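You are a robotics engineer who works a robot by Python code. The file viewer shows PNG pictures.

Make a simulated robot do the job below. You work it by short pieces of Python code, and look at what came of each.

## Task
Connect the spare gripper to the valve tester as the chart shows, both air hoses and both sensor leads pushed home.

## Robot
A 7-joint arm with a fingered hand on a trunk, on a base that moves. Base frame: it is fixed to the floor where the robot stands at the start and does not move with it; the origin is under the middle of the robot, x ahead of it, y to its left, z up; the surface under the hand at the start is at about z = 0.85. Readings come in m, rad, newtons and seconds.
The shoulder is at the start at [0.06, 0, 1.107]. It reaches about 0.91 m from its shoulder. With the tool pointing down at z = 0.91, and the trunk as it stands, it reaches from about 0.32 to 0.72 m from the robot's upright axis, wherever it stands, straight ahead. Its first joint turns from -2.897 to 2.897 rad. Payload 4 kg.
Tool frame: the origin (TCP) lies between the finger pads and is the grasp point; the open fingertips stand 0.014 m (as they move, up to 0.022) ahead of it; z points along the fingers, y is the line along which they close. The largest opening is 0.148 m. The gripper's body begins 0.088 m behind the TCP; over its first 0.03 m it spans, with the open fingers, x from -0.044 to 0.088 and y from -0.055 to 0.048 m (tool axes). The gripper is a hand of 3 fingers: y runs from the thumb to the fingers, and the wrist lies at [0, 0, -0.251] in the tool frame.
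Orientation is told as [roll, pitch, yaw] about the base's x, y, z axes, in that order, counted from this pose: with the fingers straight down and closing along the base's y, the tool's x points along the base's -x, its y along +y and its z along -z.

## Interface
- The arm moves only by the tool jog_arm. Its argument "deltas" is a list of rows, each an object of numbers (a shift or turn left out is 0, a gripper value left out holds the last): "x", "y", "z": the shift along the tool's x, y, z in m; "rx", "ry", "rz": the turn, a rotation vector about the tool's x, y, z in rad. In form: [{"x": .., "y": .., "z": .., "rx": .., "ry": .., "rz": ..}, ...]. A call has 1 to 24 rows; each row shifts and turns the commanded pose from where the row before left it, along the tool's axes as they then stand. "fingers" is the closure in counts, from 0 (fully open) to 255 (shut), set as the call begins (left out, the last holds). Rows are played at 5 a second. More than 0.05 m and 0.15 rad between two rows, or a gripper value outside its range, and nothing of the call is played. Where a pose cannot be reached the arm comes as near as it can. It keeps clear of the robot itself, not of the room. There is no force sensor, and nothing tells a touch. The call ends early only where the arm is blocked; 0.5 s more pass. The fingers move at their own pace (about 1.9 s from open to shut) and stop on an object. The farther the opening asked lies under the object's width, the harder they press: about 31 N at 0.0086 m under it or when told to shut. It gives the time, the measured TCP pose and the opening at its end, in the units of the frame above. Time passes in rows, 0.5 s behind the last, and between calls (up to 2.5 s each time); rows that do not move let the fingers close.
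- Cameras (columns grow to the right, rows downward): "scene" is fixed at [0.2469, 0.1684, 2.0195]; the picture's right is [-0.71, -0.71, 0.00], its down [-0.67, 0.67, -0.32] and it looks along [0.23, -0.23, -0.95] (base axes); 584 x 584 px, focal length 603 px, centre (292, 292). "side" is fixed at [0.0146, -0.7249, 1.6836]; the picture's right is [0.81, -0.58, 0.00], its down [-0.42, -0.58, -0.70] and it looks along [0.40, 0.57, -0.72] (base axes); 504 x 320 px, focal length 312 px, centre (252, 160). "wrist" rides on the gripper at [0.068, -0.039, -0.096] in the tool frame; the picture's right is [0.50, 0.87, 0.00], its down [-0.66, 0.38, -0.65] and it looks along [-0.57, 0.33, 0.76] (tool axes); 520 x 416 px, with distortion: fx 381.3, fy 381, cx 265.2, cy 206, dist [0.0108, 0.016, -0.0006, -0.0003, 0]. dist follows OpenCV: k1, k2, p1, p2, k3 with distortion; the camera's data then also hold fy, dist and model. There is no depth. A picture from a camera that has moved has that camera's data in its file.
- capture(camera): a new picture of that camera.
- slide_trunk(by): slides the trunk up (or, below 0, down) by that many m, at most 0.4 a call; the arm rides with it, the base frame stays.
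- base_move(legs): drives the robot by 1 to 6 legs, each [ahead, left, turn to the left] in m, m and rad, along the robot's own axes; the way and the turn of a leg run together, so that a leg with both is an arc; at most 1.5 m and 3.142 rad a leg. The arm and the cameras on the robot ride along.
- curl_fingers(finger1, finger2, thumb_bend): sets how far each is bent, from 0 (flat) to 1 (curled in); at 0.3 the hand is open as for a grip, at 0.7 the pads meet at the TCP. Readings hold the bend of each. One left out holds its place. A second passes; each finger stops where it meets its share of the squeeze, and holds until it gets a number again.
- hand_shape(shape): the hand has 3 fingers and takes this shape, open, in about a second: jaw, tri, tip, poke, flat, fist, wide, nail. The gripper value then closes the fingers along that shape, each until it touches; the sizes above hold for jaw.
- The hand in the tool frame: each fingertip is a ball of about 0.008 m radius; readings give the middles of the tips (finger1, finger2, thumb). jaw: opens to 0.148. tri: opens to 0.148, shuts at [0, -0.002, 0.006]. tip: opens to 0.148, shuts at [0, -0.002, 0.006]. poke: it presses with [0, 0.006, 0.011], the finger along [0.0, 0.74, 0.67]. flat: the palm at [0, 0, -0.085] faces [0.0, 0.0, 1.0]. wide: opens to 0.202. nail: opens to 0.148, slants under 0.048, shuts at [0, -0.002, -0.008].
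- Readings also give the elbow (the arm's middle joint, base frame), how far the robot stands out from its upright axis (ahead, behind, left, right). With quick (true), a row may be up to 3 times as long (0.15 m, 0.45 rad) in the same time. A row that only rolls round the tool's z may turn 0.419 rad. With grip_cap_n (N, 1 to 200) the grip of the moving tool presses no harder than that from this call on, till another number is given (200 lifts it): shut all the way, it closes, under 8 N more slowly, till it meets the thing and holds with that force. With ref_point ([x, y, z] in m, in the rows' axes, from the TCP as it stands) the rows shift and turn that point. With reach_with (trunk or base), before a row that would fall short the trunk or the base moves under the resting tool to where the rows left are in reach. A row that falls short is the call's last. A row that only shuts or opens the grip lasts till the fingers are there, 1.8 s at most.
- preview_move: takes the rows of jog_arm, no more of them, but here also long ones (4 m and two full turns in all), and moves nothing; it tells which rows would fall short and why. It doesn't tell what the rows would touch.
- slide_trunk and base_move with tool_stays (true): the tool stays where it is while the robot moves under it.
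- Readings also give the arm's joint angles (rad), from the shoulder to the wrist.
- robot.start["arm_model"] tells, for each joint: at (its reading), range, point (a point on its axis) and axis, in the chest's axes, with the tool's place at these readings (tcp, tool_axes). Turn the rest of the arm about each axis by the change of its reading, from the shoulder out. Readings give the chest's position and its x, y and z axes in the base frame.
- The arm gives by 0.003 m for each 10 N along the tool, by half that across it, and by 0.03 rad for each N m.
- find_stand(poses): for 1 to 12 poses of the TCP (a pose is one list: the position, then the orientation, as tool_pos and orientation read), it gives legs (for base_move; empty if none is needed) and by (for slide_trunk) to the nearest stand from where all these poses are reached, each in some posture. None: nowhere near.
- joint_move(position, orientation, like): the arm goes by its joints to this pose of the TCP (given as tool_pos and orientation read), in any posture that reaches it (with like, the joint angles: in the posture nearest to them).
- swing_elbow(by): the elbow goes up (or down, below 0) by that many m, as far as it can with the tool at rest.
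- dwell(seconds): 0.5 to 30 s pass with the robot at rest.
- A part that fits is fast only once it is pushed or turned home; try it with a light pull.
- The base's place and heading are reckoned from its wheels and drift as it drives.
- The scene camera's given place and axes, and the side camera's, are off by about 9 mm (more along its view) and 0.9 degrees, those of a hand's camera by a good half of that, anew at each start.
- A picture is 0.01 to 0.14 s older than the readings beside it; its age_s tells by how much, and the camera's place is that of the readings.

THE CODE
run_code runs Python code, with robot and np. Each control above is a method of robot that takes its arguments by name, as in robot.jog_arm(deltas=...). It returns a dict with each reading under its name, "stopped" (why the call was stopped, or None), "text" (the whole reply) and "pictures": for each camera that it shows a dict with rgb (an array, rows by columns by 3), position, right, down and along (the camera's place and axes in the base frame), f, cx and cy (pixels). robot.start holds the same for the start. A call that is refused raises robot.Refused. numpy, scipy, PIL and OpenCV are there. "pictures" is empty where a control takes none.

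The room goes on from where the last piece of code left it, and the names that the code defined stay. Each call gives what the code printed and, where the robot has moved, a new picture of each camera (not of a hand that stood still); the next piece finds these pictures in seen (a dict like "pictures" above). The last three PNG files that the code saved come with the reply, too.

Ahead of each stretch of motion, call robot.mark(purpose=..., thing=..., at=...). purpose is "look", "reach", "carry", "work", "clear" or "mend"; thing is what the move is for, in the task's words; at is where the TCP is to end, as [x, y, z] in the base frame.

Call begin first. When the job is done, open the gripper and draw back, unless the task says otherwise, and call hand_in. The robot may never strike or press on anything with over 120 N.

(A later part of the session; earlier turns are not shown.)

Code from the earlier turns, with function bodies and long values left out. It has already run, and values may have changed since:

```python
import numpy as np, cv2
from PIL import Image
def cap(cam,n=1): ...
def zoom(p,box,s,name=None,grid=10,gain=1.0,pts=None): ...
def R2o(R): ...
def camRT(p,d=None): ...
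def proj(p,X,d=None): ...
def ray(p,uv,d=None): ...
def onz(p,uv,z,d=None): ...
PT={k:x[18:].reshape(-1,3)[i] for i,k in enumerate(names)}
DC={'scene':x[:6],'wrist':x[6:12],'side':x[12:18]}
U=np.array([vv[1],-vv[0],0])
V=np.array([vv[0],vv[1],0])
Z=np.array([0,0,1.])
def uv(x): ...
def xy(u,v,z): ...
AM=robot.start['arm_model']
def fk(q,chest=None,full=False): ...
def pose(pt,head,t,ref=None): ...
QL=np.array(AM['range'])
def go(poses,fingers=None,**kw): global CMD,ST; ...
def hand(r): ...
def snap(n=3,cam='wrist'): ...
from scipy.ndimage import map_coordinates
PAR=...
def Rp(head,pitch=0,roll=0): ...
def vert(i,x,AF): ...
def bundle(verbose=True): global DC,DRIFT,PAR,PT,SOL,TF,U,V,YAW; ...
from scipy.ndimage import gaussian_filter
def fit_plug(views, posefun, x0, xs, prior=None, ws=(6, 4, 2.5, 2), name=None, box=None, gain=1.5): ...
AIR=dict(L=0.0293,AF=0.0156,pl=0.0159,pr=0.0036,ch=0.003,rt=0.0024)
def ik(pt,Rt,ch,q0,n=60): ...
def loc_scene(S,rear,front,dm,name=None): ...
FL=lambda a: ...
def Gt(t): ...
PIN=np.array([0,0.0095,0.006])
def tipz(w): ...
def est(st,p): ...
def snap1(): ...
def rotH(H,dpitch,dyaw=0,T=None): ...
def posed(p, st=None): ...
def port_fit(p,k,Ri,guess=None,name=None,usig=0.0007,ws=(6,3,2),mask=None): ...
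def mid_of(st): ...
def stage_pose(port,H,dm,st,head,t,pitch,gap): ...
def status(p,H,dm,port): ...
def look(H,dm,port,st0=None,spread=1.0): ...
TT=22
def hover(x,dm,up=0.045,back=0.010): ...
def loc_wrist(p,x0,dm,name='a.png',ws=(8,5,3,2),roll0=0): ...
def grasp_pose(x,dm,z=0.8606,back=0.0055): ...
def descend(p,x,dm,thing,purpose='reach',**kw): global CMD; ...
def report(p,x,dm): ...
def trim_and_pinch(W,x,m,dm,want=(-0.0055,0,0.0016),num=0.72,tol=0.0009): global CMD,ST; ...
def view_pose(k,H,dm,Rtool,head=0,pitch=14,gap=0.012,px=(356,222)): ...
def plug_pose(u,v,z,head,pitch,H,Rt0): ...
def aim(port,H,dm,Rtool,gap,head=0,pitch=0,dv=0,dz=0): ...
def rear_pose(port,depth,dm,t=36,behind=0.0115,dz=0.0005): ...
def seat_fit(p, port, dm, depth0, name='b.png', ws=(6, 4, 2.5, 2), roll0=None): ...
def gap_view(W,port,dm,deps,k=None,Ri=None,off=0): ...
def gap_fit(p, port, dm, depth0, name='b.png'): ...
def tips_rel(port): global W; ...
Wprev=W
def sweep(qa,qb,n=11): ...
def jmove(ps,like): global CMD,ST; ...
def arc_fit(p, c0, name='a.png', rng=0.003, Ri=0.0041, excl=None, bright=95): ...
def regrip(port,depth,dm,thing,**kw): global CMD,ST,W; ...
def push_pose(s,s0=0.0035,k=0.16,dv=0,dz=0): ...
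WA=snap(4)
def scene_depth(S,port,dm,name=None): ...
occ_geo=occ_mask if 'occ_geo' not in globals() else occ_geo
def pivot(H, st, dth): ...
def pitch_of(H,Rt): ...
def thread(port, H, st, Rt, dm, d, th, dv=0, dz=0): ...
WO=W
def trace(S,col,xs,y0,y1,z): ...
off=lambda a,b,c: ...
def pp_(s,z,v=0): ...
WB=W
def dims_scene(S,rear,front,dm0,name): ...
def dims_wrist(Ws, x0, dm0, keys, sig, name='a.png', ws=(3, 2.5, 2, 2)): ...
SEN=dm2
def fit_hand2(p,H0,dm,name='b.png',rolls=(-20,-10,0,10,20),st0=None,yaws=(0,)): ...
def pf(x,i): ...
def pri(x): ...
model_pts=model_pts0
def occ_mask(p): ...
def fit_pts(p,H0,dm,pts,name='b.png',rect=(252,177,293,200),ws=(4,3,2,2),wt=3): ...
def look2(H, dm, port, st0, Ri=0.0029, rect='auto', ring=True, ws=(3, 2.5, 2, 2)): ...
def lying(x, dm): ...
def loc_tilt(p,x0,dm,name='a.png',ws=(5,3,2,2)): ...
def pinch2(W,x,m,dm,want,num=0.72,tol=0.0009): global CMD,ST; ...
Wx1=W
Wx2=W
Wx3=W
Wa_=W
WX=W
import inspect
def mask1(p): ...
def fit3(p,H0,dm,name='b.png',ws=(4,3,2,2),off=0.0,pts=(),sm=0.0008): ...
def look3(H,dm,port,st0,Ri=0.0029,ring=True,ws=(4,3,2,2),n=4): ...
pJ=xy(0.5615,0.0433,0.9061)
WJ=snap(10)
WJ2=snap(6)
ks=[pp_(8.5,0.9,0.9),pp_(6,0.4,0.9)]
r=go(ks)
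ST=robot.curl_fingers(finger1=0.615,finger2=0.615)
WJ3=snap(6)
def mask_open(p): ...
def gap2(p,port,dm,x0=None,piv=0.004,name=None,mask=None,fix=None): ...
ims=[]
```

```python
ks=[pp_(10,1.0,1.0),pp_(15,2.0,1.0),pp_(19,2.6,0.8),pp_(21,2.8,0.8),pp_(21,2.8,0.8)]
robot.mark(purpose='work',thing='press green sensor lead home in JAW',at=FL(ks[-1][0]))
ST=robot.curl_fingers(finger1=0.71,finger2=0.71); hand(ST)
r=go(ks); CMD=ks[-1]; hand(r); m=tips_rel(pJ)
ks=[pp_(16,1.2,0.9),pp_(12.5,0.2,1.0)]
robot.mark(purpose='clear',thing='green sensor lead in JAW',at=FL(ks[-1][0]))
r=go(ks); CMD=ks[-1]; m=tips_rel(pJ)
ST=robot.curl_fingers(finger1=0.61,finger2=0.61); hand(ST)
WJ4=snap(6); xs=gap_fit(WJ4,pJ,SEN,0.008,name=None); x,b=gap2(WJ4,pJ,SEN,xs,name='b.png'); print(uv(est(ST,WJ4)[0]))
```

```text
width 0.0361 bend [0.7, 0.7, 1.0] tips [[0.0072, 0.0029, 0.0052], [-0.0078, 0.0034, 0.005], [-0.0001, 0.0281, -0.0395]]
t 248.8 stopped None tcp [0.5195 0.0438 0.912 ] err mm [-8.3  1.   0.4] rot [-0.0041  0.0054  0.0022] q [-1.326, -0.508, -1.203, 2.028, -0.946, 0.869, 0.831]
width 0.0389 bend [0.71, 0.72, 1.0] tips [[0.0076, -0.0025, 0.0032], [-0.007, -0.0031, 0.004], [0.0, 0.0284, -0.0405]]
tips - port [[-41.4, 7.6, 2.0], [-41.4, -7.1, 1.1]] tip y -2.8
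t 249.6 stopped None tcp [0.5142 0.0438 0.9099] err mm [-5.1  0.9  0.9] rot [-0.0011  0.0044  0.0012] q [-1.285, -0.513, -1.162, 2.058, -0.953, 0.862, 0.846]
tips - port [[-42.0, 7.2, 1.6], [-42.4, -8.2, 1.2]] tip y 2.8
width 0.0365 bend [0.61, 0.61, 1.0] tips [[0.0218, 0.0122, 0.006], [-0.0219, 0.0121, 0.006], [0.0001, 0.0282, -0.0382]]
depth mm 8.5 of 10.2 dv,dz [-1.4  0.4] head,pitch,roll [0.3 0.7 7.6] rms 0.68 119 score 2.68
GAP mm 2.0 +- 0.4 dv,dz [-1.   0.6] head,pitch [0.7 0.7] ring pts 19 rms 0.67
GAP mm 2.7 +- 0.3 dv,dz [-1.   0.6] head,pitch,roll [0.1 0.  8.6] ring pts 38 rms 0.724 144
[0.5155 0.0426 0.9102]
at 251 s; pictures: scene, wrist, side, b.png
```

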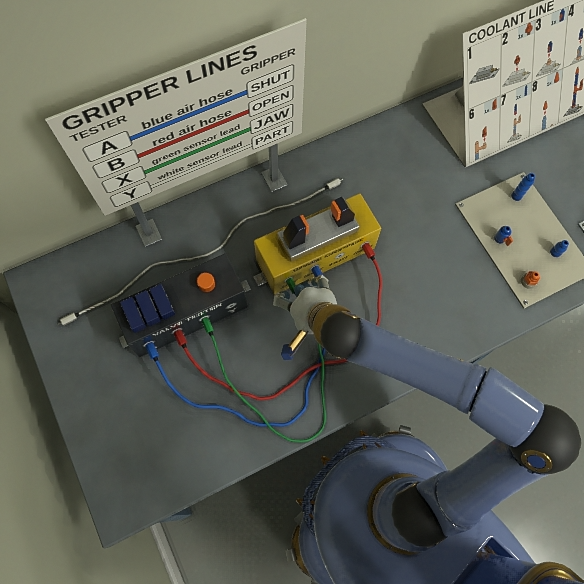

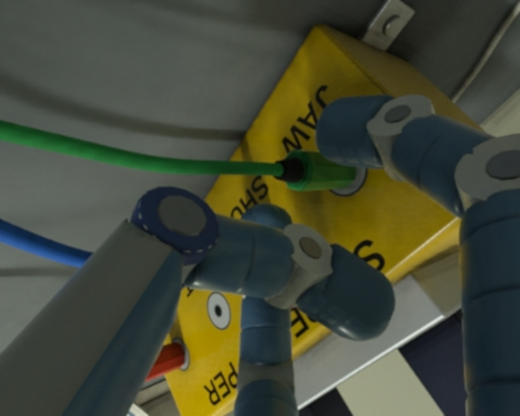

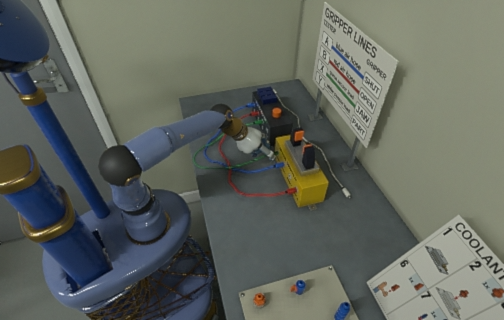

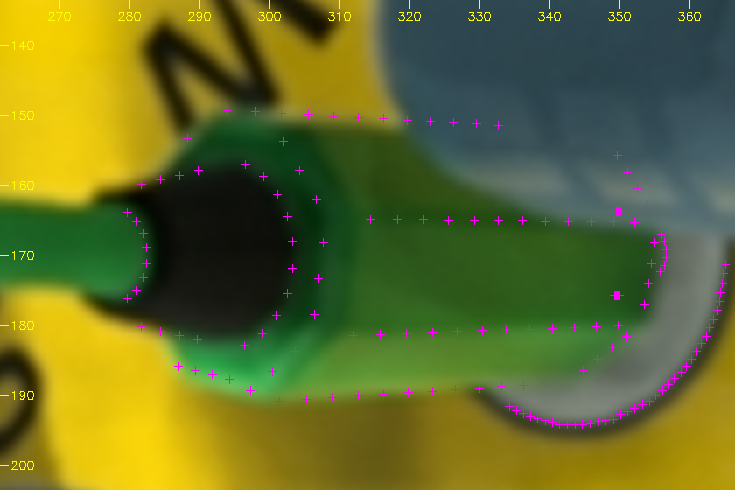

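```python
print(ST['text'])
S=cap('scene',6); Sd=cap('side',6)
zoom(S,(40,150,360,370),3.4,'a.png',grid=20,gain=1.3)
zoom(Sd,(230,30,400,230),5.5,'b.png',grid=10,gain=1.3)
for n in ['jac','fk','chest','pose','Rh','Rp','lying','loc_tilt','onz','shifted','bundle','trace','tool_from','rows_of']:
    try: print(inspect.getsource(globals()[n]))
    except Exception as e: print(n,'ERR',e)
print(QL, TT, PIN, DC, DRIFT)
```

```text
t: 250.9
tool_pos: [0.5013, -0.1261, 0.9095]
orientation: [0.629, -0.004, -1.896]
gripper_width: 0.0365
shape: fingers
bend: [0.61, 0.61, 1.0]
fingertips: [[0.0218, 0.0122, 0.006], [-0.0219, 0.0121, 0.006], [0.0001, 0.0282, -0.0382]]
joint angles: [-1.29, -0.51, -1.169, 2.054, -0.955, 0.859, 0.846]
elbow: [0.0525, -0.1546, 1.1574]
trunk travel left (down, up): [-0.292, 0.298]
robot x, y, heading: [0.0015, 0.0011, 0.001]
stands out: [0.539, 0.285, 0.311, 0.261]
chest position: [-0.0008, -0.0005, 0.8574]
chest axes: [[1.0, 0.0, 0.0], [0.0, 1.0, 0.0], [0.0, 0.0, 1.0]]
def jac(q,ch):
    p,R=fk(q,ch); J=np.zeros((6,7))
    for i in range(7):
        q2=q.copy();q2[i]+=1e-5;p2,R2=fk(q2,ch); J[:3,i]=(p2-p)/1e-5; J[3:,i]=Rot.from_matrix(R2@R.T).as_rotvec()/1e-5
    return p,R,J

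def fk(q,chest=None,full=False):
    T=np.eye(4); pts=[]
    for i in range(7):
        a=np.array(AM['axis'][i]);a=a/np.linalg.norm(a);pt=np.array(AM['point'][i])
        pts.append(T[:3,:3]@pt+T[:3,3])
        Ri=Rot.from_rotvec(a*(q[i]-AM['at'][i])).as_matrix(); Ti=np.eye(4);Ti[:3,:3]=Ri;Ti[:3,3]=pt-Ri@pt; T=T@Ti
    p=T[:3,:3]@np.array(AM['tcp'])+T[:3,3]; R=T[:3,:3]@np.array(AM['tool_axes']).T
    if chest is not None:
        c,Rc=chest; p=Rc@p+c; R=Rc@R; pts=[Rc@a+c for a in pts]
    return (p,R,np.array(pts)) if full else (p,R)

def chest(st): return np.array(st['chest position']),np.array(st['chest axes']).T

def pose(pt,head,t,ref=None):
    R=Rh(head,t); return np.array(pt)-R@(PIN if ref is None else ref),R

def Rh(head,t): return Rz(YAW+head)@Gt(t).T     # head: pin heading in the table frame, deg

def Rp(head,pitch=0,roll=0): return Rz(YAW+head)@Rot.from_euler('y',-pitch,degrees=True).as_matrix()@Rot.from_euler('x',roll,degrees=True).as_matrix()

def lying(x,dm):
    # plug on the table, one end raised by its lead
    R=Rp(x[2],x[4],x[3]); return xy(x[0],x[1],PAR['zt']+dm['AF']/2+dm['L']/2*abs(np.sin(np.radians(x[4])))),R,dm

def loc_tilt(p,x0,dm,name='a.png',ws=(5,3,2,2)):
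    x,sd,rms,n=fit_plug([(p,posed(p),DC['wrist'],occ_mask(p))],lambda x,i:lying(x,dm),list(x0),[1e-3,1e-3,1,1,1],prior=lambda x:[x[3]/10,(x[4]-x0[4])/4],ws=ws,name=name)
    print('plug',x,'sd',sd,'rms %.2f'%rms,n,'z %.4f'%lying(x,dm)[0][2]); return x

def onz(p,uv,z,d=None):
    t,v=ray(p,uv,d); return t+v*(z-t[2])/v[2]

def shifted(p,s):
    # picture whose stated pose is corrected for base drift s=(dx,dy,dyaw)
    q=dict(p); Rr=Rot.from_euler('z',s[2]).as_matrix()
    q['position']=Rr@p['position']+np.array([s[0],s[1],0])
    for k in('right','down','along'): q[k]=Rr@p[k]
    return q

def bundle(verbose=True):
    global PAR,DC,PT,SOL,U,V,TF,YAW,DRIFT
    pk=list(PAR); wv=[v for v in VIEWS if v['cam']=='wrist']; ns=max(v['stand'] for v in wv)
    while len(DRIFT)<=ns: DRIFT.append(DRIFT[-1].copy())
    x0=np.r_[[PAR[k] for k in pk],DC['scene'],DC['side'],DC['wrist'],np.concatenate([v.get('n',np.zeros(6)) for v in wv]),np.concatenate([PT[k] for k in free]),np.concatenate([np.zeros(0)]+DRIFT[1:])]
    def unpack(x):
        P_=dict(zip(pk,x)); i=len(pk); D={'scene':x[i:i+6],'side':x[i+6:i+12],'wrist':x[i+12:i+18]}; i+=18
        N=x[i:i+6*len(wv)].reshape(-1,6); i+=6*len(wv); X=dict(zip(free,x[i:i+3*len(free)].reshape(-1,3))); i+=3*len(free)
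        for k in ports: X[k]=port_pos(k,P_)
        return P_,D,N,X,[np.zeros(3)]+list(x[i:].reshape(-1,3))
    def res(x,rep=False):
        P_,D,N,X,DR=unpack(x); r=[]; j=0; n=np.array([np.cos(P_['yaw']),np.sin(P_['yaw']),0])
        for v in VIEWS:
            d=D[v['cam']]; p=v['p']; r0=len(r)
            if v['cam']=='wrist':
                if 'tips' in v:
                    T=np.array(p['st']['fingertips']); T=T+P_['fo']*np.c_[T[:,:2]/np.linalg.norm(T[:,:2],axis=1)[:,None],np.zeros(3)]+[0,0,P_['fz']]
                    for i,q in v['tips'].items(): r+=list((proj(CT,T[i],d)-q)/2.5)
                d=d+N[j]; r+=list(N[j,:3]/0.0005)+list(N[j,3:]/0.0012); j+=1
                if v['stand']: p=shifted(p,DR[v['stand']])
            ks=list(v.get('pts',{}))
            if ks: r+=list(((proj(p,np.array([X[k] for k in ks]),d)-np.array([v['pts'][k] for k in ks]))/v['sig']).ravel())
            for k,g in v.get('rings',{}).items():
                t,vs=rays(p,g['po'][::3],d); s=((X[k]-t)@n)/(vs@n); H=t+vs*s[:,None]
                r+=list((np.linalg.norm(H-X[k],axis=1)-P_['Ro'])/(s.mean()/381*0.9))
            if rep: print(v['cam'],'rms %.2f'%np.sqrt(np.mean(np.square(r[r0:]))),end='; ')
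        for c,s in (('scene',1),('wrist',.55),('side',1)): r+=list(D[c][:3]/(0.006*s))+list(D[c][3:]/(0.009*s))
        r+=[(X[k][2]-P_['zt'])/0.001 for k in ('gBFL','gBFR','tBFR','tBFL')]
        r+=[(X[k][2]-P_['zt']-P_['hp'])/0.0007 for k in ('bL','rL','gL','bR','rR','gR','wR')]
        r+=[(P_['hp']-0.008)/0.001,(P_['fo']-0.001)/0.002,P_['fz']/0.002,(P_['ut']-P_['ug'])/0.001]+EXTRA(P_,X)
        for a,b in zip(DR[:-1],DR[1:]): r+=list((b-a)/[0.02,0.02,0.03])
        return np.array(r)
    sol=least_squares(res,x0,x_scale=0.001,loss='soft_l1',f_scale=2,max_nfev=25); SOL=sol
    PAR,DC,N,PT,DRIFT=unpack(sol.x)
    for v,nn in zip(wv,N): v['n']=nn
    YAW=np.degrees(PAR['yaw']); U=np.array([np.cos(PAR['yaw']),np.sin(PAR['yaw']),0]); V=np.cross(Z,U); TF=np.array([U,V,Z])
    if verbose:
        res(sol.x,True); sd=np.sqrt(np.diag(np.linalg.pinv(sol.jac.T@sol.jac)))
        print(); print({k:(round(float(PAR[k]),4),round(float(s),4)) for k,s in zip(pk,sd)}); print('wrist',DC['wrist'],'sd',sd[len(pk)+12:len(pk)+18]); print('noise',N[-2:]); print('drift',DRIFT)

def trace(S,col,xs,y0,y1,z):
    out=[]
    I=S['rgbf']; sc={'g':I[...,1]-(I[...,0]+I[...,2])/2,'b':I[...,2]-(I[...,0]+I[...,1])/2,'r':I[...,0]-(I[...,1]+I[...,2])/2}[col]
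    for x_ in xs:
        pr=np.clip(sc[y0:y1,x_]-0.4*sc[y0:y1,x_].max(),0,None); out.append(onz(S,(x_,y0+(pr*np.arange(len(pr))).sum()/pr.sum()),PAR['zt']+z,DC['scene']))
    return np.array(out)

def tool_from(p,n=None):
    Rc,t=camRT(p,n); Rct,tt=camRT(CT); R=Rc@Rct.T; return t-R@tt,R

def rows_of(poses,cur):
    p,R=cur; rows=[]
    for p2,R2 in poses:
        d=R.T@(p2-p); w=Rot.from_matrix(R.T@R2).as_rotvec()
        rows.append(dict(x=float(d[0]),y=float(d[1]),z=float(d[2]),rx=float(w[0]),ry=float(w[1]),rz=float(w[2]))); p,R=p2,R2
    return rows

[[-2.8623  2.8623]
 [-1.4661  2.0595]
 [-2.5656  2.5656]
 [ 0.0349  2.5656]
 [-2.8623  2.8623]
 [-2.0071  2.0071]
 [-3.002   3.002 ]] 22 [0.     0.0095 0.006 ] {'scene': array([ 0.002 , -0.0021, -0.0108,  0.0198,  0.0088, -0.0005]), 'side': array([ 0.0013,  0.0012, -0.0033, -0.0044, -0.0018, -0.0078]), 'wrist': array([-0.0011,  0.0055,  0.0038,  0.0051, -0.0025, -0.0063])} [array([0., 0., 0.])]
at 251 s; pictures: a.png, b.png
```

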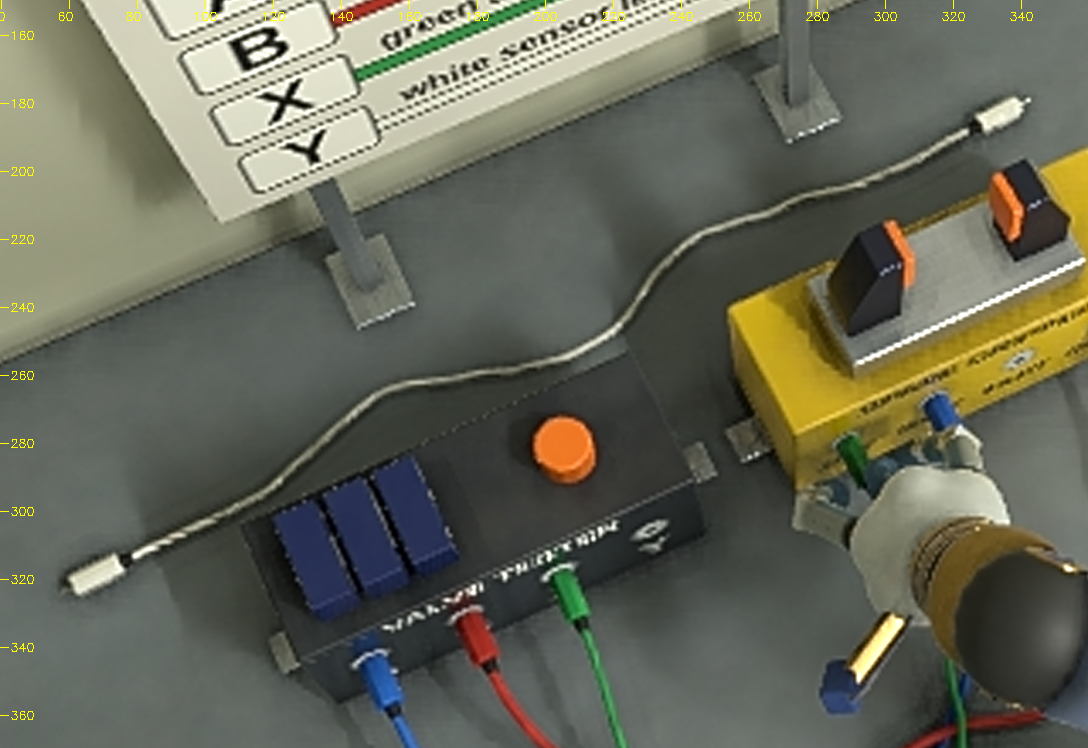

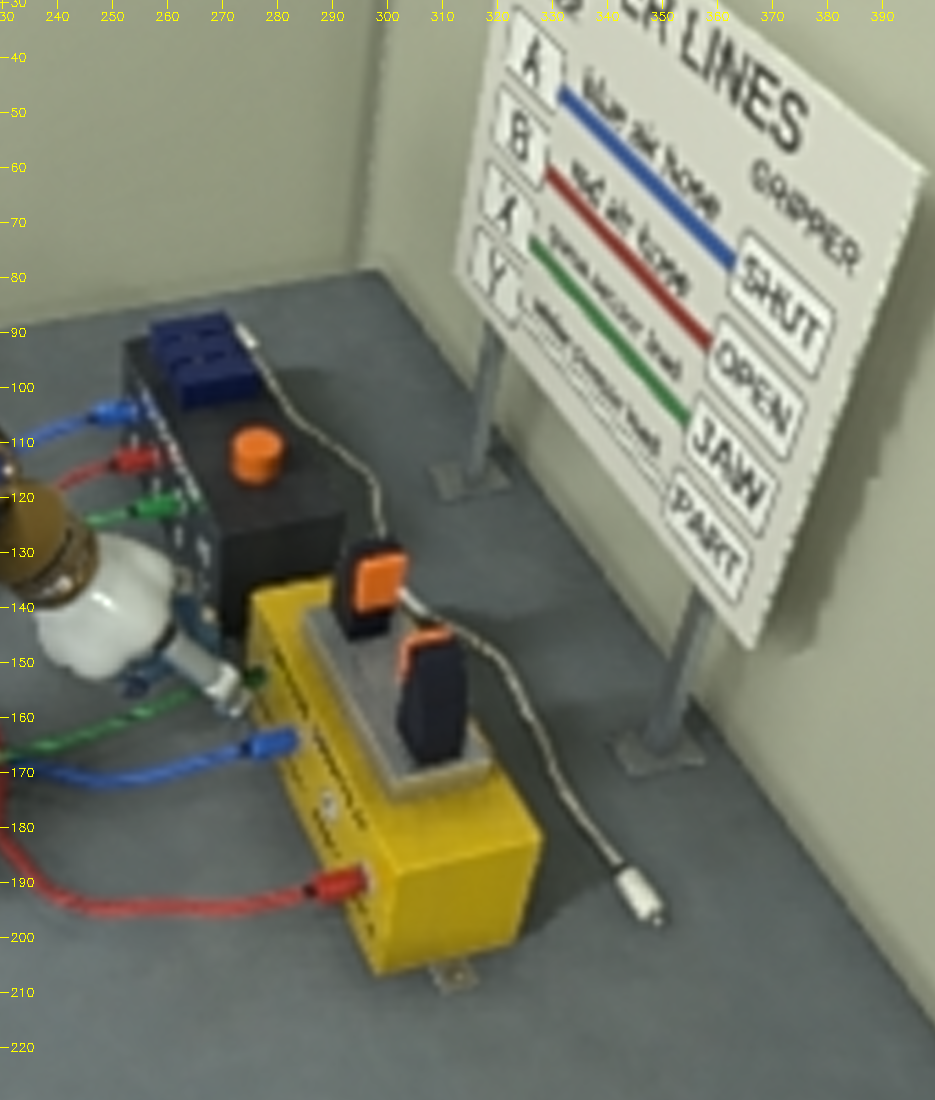

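```python
def tri(a,b):
    o1,d1=ray(S,a,DC['scene']); o2,d2=ray(Sd,b,DC['side']); A=np.array([d1,-d2]).T; s=np.linalg.lstsq(A,o2-o1,rcond=None)[0]; p1,p2=o1+d1*s[0],o2+d2*s[1]
    return np.round(uv((p1+p2)/2),3),round(float(np.linalg.norm(p1-p2)),4)
zoom(S,(260,0,340,200),5,'c.png',grid=10)
print('chart BL',tri((105,214.5),(312,81)))
print('post R foot',tri((274.5,179),(349,164)),'post L foot',tri((148.5,233),(316,116)))
print('jaw L top',tri((299,221),(296,130)),'jaw R top',tri((339,203),(309,146)))
print('knob top',tri((205.5,280),(276,110.5)))
print('gripper top BR',uv(onz(Sd,(327.5,181),0.948,DC['side'])),'tester top BL',uv(onz(S,(111.5,304),0.948,DC['scene'])),'BR',uv(onz(S,(224,252.5),0.948,DC['scene'])))
xL=loc_scene(S,(76,316),(60.5,322),SEN,'a.png'); xR=loc_scene(S,(327,186.5),(340.5,180),SEN,'b.png')
cab=[(80,313),(100,303),(118,293),(135,277),(152,264),(170,261),(190,258.5),(208,254),(221,246),(232,230),(245,218),(270,211),(295,203),(310,196),(324,188.5)]
cabw=np.array([uv(onz(S,q,PAR['zt']+0.0023,DC['scene'])) for q in cab]); print(np.round(cabw[:,:2],3).tolist(),np.linalg.norm(np.diff(cabw,axis=0),axis=1).sum())
print(AM['point'],AM['axis'],AM['at'])
```

```text
chart BL (array([0.802, 0.314, 0.992]), 0.0046)
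post R foot (array([ 0.805, -0.043,  0.859]), 0.0051) post L foot (array([0.811, 0.256, 0.85 ]), 0.0069)
jaw L top (array([ 0.603, -0.   ,  1.038]), 0.0103) jaw R top (array([ 0.607, -0.083,  1.04 ]), 0.0017)
knob top (array([0.605, 0.195, 0.97 ]), 0.0021)
gripper top BR [ 0.6492 -0.1578  0.948 ] tester top BL [0.6489 0.3727 0.948 ] BR [0.6515 0.1388 0.948 ]
picked [0.6967 0.4736] 86.8 fit [ 0.6978  0.4725 93.1416] sd [0.0002 0.0002 1.13  ] 0.5724991575060401 129
picked [ 0.7356 -0.1553] -87.9 fit [  0.7356  -0.1527 -87.538 ] sd [0.0002 0.0003 1.0306] 0.6442963620193687 134
[[0.7, 0.449], [0.703, 0.405], [0.707, 0.364], [0.724, 0.319], [0.736, 0.277], [0.725, 0.24], [0.712, 0.2], [0.705, 0.162], [0.71, 0.13], [0.733, 0.093], [0.747, 0.056], [0.738, -0.0], [0.732, -0.058], [0.733, -0.095], [0.736, -0.131]] 0.6006699262858086
[[0.06, 0.0, -0.1617], [0.06, 0.0, 0.0002], [0.0401, 0.007, 0.0989], [0.0169, -0.0041, 0.336], [0.0796, -0.0824, 0.3806], [0.2231, -0.2481, 0.3984], [0.2231, -0.2481, 0.3284]] [[0.0, 0.0, -1.0], [0.3314, 0.9435, 0.0], [-0.1971, 0.0692, 0.9779], [0.7463, 0.6574, 0.1039], [0.6524, -0.7535, 0.081], [0.756, 0.6546, 0.0], [0.0, 0.0, -1.0]] [0.3379, -0.21049, -0.52046, 1.67255, -0.10437, 1.65195, -2.4281]
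at 251 s; pictures: c.png, a.png, b.png
```

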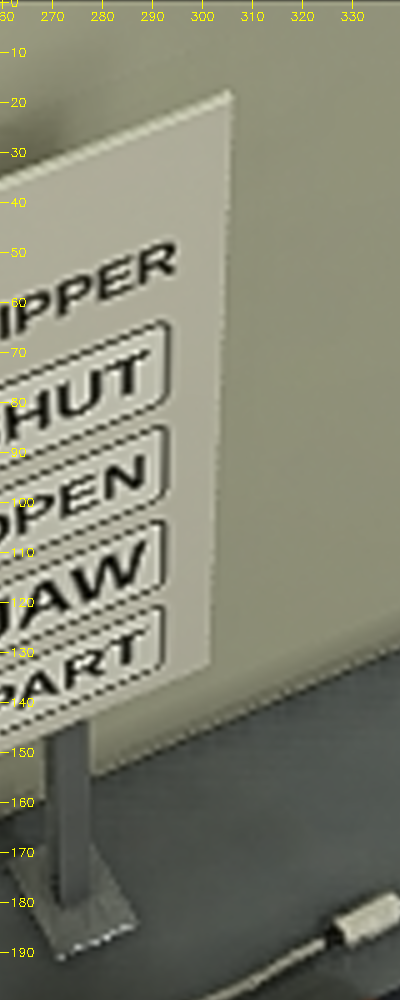

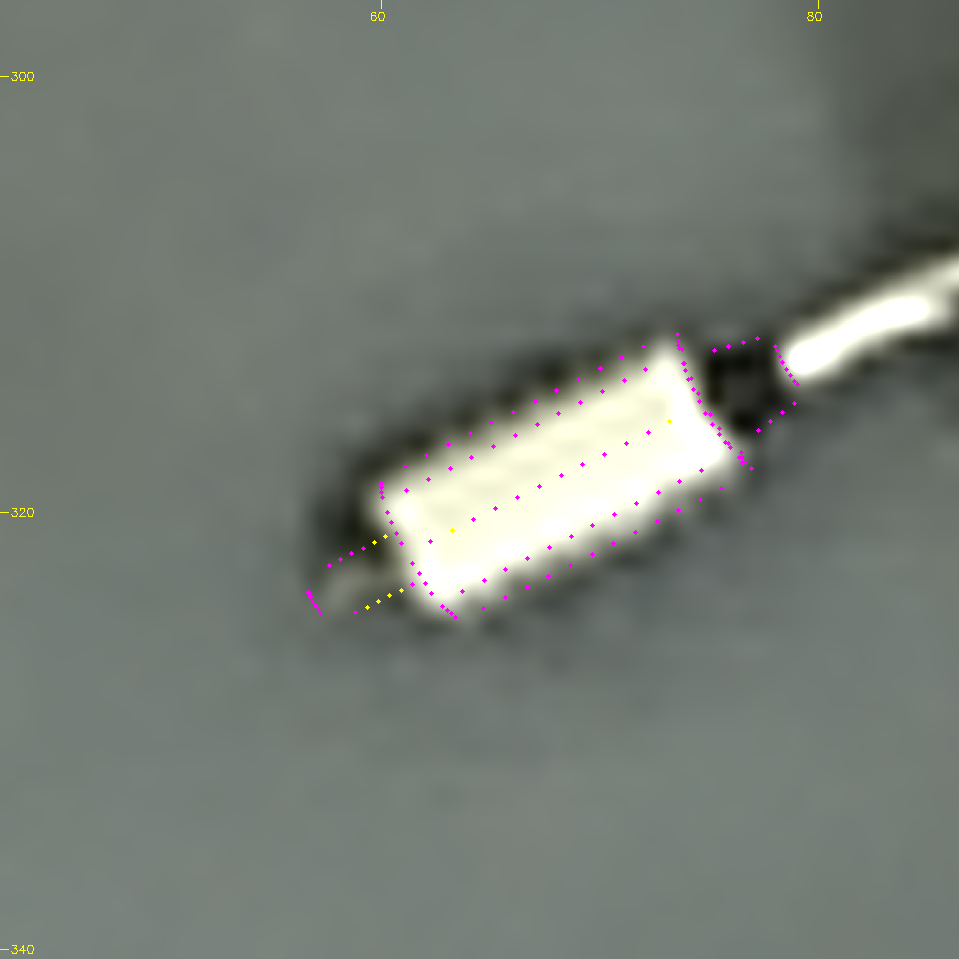

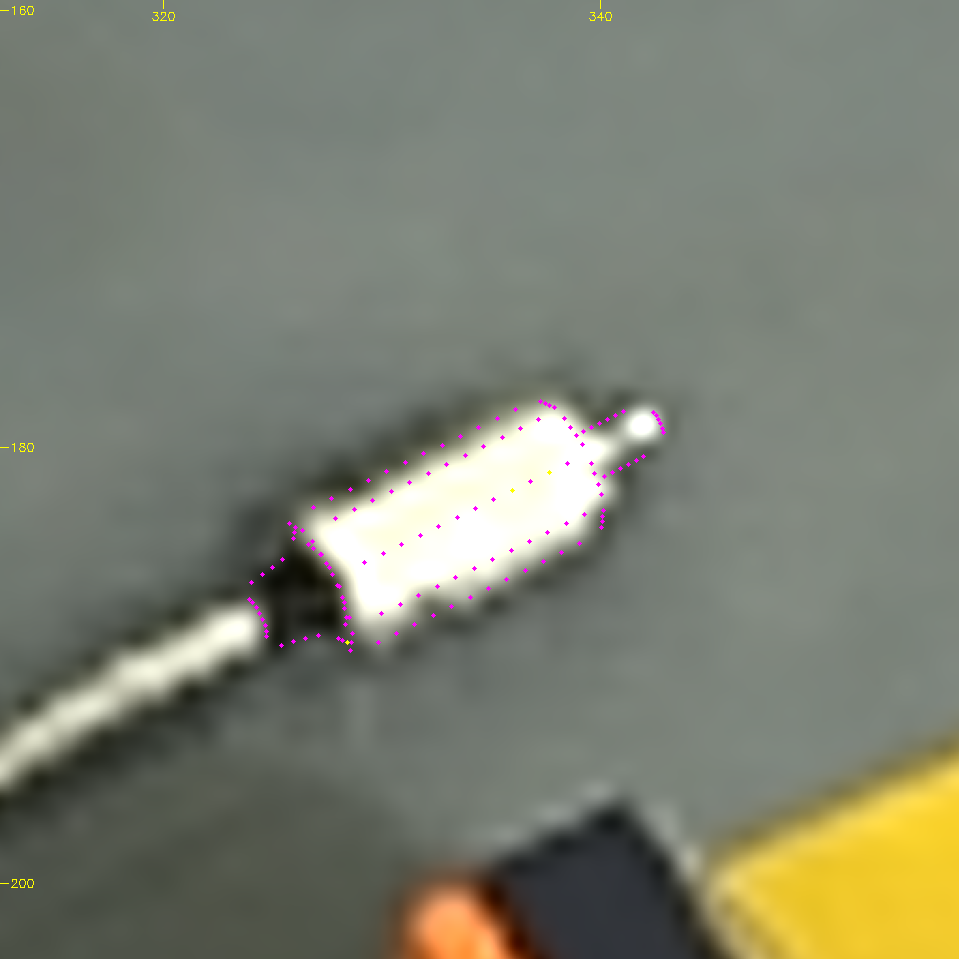

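```python
print('chart BR',tri((301.5,132.5),(366,147)),'TR',tri((306,18),(398,61)))
CAMT=np.array([0.068,-0.039,-0.096])
def show(ps,n=''):
    p,R=ps; print(n,'tcp',np.round(uv(p),3),'cam',np.round(uv(p+R@CAMT),3),'wrist',np.round(uv(p+R@np.array([0,0,-0.251])),3),'flange',np.round(uv(p+R@np.array([0,0,-0.136])),3))
gL=grasp_pose(xL,SEN,0.8612,0.005); gR=grasp_pose(xR,SEN,0.8612,0.005)
show(gL,'wL'); show(gR,'wR')
pY=xy(0.5615,0.1695,0.9061); pP=xy(0.5615,-0.073,0.9061)
iY=pose(pY-0.04*U+0.003*Z,0,25); iP=pose(pP-0.04*U+0.003*Z,0,25); rY=rear_pose(pY,0.003,SEN); rP=rear_pose(pP,0.003,SEN)
def P6(ps): return [float(a) for a in ps[0]]+[float(a) for a in R2o(ps[1])]
for nm,L in [('all',[gL,iY,rY,gR,iP,rP]),('wL,Y',[gL,iY,rY]),('wR,P',[gR,iP,rP]),('wL',[gL]),('wR',[gR])]:
    print(nm,robot.find_stand(poses=[P6(a) for a in L])['text'])
# the hand as the scene camera sees it now
pt,Rt=est(ST,WJ4)
zoom(S,(260,270,380,380),8,'a.png',grid=10,gain=1.3,pts=proj(S,np.array([pt+Rt@a for a in [CAMT,[0,0,-0.088],[0,0,-0.136],[0,0,-0.251],[0.088,-0.05,-0.11]]]),DC['scene']))
Sz=zoom(Sd,(190,90,290,180),9,'b.png',grid=10,gain=1.3,pts=proj(Sd,np.array([pt+Rt@a for a in [CAMT,[0,0,-0.088],[0,0,-0.136],[0,0,-0.251]]]),DC['side']))
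```

```text
chart BR (array([ 0.798, -0.103,  1.003]), 0.0013) TR (array([ 0.799, -0.103,  1.299]), 0.0016)
wL tcp [0.699 0.456 0.863] cam [0.635 0.381 0.938] wrist [0.704 0.363 1.096] flange [0.702 0.406 0.989]
wR tcp [ 0.735 -0.137  0.863] cam [ 0.8   -0.062  0.938] wrist [ 0.731 -0.043  1.096] flange [ 0.733 -0.086  0.989]
all legs: [[0.3, 0.075, 0.0]]
by: 0.0
wL,Y legs: [[0.3, 0.075, 0.0]]
by: 0.0
wR,P legs: [[0.225, -0.075, 0.0]]
by: 0.0
wL legs: [[0.3, 0.0, 0.0]]
by: 0.0
wR legs: [[0.225, -0.075, 0.0]]
by: 0.0
at 251 s; pictures: scene, wrist, side, a.png, b.png
```

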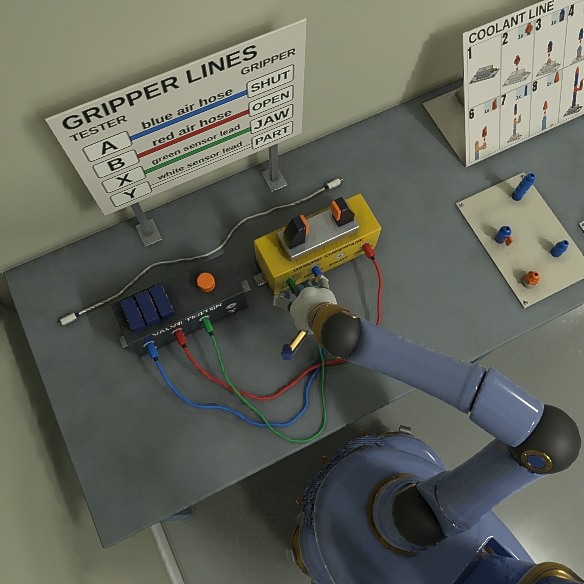

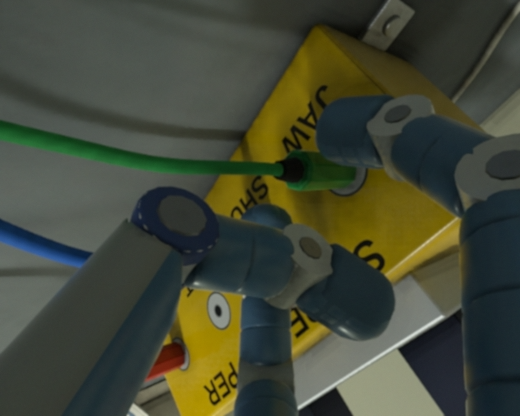

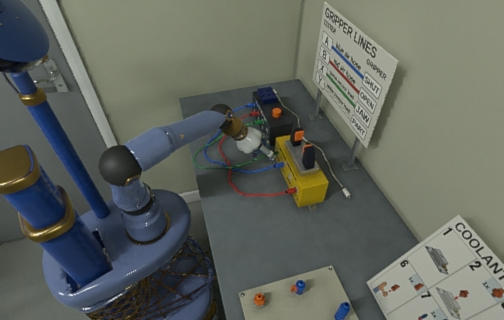

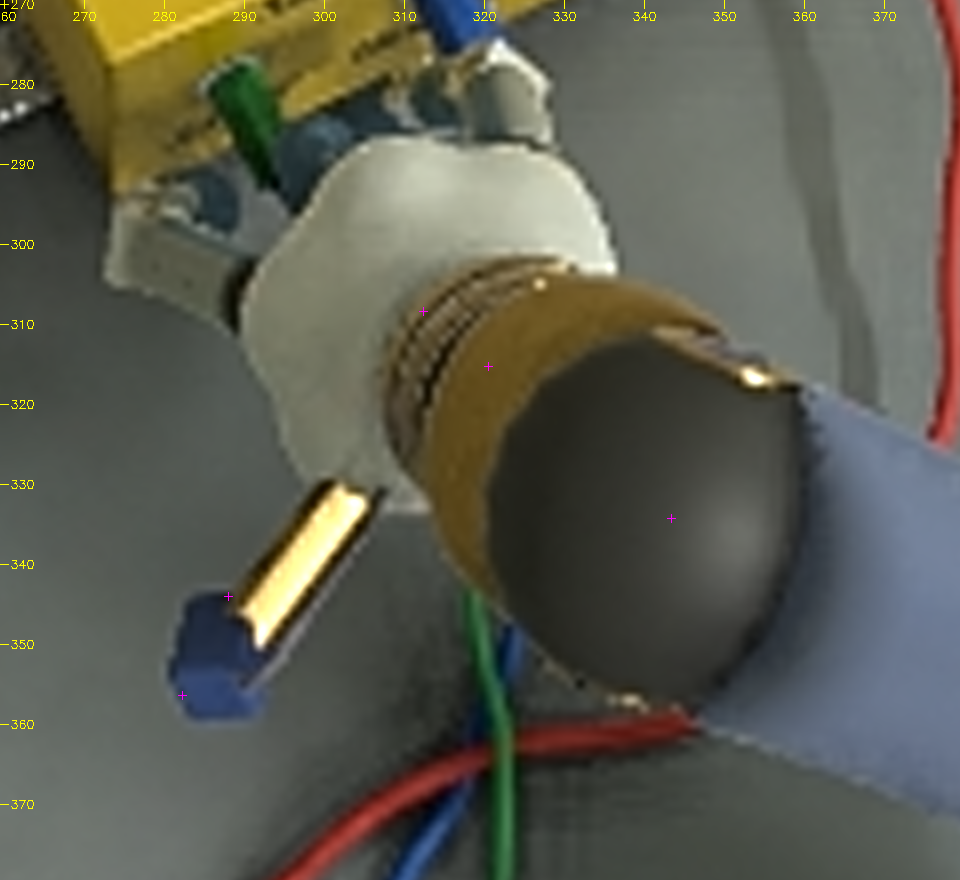

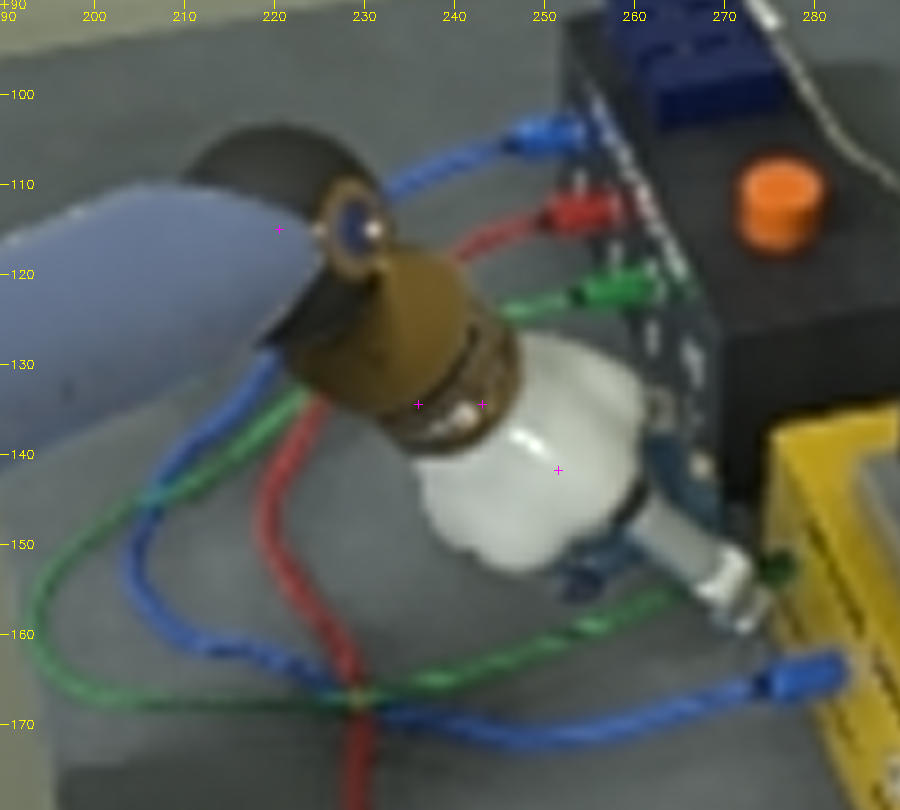

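```python
zoom(S,(120,340,584,584),2.4,'a.png',grid=20,gain=1.9)
zoom(Sd,(0,100,260,320),4,'b.png',grid=20,gain=1.7)
S0=robot.start['pictures']; 
a=zoom(S0['scene'],(120,340,584,584),1.5,None,grid=40,gain=1.9); b=zoom(S0['side'],(0,76,464,320),1.5,None,grid=40,gain=1.7); Image.fromarray(np.vstack([a,b])).save('c.png')
print(robot.start['text'][:1500])
```

```text
t: 0.0
tool_pos: [0.2232, -0.2478, 1.2532]
orientation: [-0.001, -0.001, 0.0]
gripper_width: 0.148
shape: jaw
bend: [0.3, 0.3, 0.3]
fingertips: [[0.0708, 0.0409, 0.0055], [-0.0718, 0.041, 0.007], [0.0006, -0.082, 0.0063]]
joint angles: [0.339, -0.211, -0.52, 1.672, -0.105, 1.651, -2.428]
elbow: [0.0192, -0.0038, 1.4439]
trunk travel left (down, up): [-0.542, 0.048]
robot x, y, heading: [0.0015, 0.0011, 0.001]
stands out: [0.306, 0.285, 0.311, 0.339]
chest position: [0.0003, -0.0005, 1.1065]
chest axes: [[1.0, 0.0, 0.0], [0.0, 1.0, 0.0], [0.0, 0.0, 1.0]]
at 251 s; pictures: a.png, b.png, c.png
```

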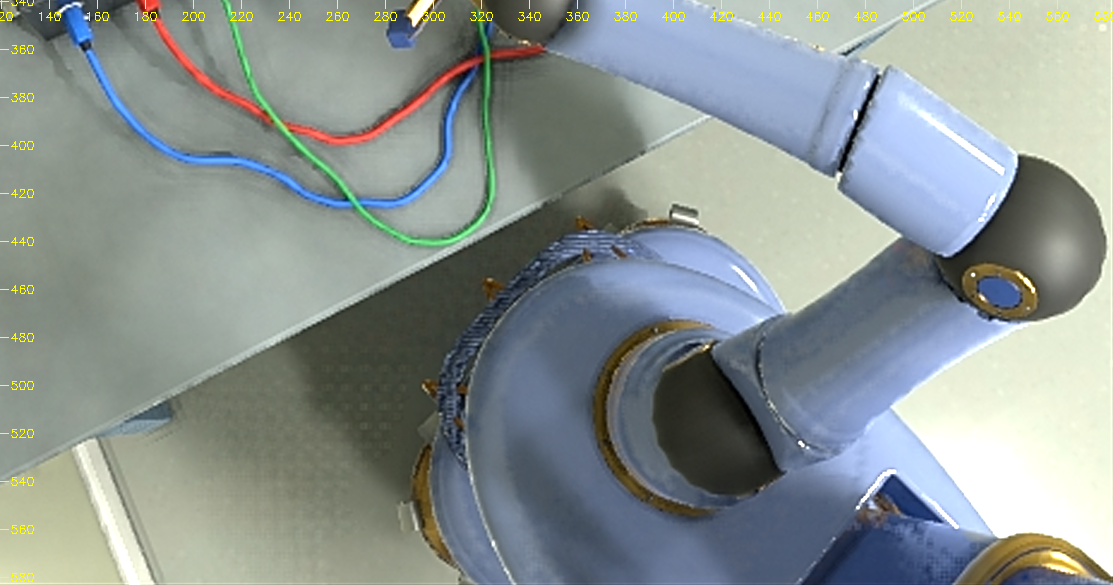

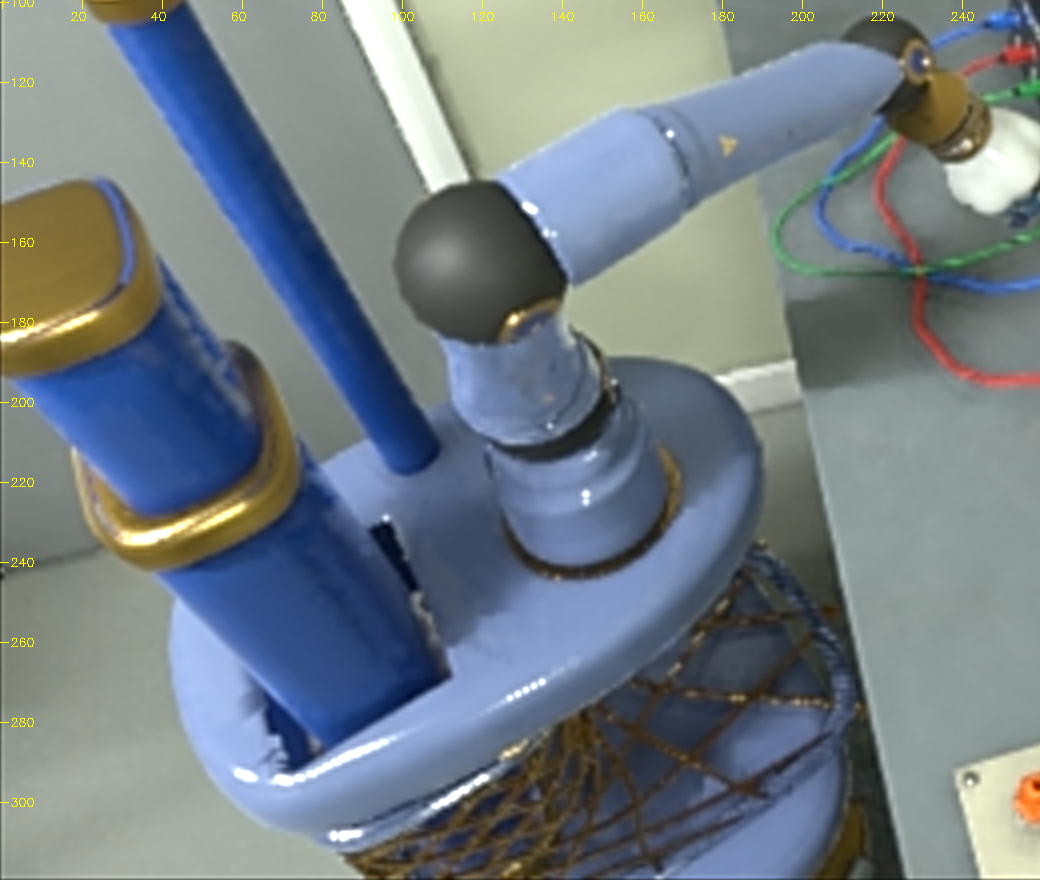

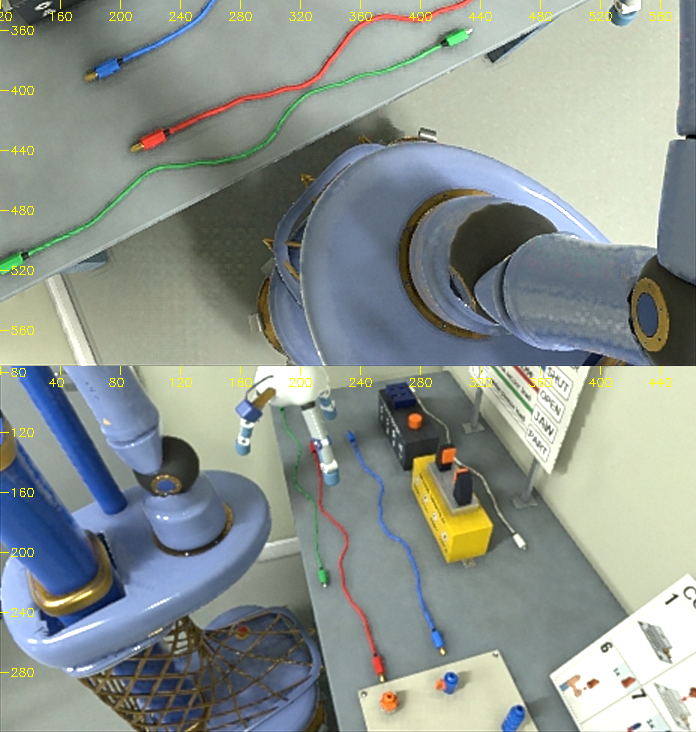

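```python
for nm,q,z in [('foot L',(190,513),0.03),('foot L b',(165,518),0.03),('foot R',(447,378),0.03),('foot R b',(490,352),0.03),('wheel R',(405,428),0.1),('wheel L',(288,556),0.1),('ring front',(322,458),0.32),('ring front2',(300,500),0.32),('ring',(362,433),0.32),('skirting',(156,525),0.0),('skirting2',(181,582),0.0)]:
    print(nm,np.round(uv(onz(S,q,z,DC['scene'])),3))
for q in [(313,510),(325,475),(350,455),(385,447),(420,457),(330,575)]: print('disc',np.round(uv(onz(S,q,0.68,DC['scene'])),3))
# wire model of the disc and skirt over the start's side picture
P0=dict(S0['side']); P0['rgbf']=P0['rgb'].astype(np.float32)
pts=[np.array([x_,0,z_]) for x_ in (0.0,0.1,0.2,0.3) for z_ in (0.3,0.4,0.5,0.6,0.7,0.8,0.9)]
b=zoom(P0,(20,120,260,320),4.5,'a.png',grid=20,gain=1.7,pts=proj(P0,np.array(pts),DC['side']))
q_now=np.array(ST['joint angles'])
TT0=TT
def gp(x,t,z=0.8601,back=0.005): 
    Rq=Rp(x[2]); return pose(xy(x[0],x[1],z)-Rq[:,0]*back,x[2],t)
gL=gp(xL,11); gR=gp(xR,10); show(gL); show(gR)
iY=pose(pY-0.04*U+0.003*Z,0,15); iP=pose(pP-0.04*U+0.003*Z,0,15)
for du,dv_,zc in [(0.088,0.105,1.15),(0.07,0.11,1.15),(0.10,0.11,1.15)]:
    chn=(du*U+dv_*V+zc*Z,np.eye(3)); print(du,dv_,zc)
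    for nm,ps_,q7 in [('wL',gL,-1),('iY',iY,0.5),('rY',rY,0.5),('wR',gR,2.3),('iP',iP,0.8),('rP',rP,0.8)]:
        q,e=ik(ps_[0],ps_[1],chn,[0.2,0.3,0,1.5,0,1.3,q7],n=120); pts=fk(q,chn,True)[2]; print(' ',nm,np.round(q,2),'err %.4f'%e,'d %.3f'%np.linalg.norm(pts[5]-pts[1]),'elbow',np.round(uv(pts[3]),2))
```

```text
foot L [0.297 0.512 0.03 ]
foot L b [0.318 0.587 0.03 ]
foot R [ 0.305 -0.428  0.03 ]
foot R b [ 0.316 -0.607  0.03 ]
wheel R [ 0.223 -0.202  0.1  ]
wheel L [0.055 0.292 0.1  ]
ring front [0.249 0.093 0.32 ]
ring front2 [0.178 0.196 0.32 ]
ring [ 0.259 -0.038  0.32 ]
skirting [0.314 0.626 0.   ]
skirting2 [0.129 0.619 0.   ]
disc [0.148 0.189 0.68 ]
disc [0.199 0.134 0.68 ]
disc [0.212 0.066 0.68 ]
disc [ 0.193 -0.01   0.68 ]
disc [ 0.141 -0.068  0.68 ]
disc [0.022 0.215 0.68 ]
 tcp [0.699 0.457 0.864] cam [0.634 0.397 0.951] wrist [0.701 0.409 1.111] flange [0.7   0.431 0.998]
 tcp [ 0.735 -0.137  0.864] cam [ 0.8   -0.079  0.952] wrist [ 0.733 -0.094  1.112] flange [ 0.734 -0.114  0.998]
0.088 0.105 1.15
  wL [-0.14  1.2   0.    0.9   0.21  0.98 -1.26] err 0.0000 d 0.626 elbow [0.44 0.27 1.24]
  iY [ 0.15  0.39 -0.03  2.41 -0.33  0.09  0.47] err 0.0000 d 0.304 elbow [0.3  0.15 1.45]
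  rY [-0.59  0.58 -0.72  2.57  2.86  0.63 -2.51] err 0.1550 d 0.258 elbow [0.29 0.27 1.42]
  wR [ 0.68  1.2  -0.    0.88 -0.19  1.    1.27] err 0.0000 d 0.629 elbow [0.45 0.01 1.24]
  iP [ 0.91  0.48  0.    2.22  0.58  0.26 -1.13] err 0.0000 d 0.360 elbow [0.3  0.02 1.43]
  rP [ 1.08  0.52  0.    2.45 -0.95 -0.51  0.24] err 0.0000 d 0.293 elbow [ 0.29 -0.01  1.42]
0.07 0.11 1.15
  wL [-0.12  1.26  0.    0.76  0.2   1.06 -1.27] err 0.0000 d 0.640 elbow [0.43 0.27 1.22]
  iY [ 0.19  0.42 -0.01  2.35 -0.25  0.11  0.37] err 0.0000 d 0.322 elbow [0.3  0.15 1.44]
  rY [ 0.16  0.46 -0.    2.57  0.18 -0.59 -0.01] err 0.0787 d 0.258 elbow [0.31 0.16 1.43]
  wR [ 0.68  1.3  -0.    0.67 -0.18  1.11  1.25] err 0.0000 d 0.647 elbow [0.44 0.01 1.2 ]
  iP [ 0.89  0.51  0.    2.15  0.51  0.29 -1.04] err 0.0000 d 0.378 elbow [0.29 0.02 1.43]
  rP [ 1.05  0.54  0.    2.39 -0.97 -0.49  0.3 ] err 0.0000 d 0.309 elbow [ 0.28 -0.    1.42]
0.1 0.11 1.15
  wL [-0.15  1.14  0.    1.01  0.22  0.93 -1.28] err 0.0000 d 0.614 elbow [0.44 0.28 1.26]
  iY [ 0.15  0.37 -0.05  2.45 -0.32  0.06  0.46] err 0.0000 d 0.292 elbow [0.31 0.16 1.45]
  rY [-0.58  0.54 -0.71  2.57  2.86  0.65 -2.58] err 0.2304 d 0.258 elbow [0.3  0.27 1.42]
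  wR [ 0.7   1.16 -0.    0.96 -0.2   0.96  1.27] err 0.0000 d 0.619 elbow [0.46 0.01 1.25]
  iP [ 0.94  0.47  0.    2.24  0.62  0.26 -1.2 ] err 0.0000 d 0.353 elbow [0.31 0.02 1.43]
  rP [ 1.12  0.51  0.    2.47 -0.98 -0.53  0.23] err 0.0000 d 0.288 elbow [ 0.3  -0.01  1.43]
at 251 s; pictures: a.png
```

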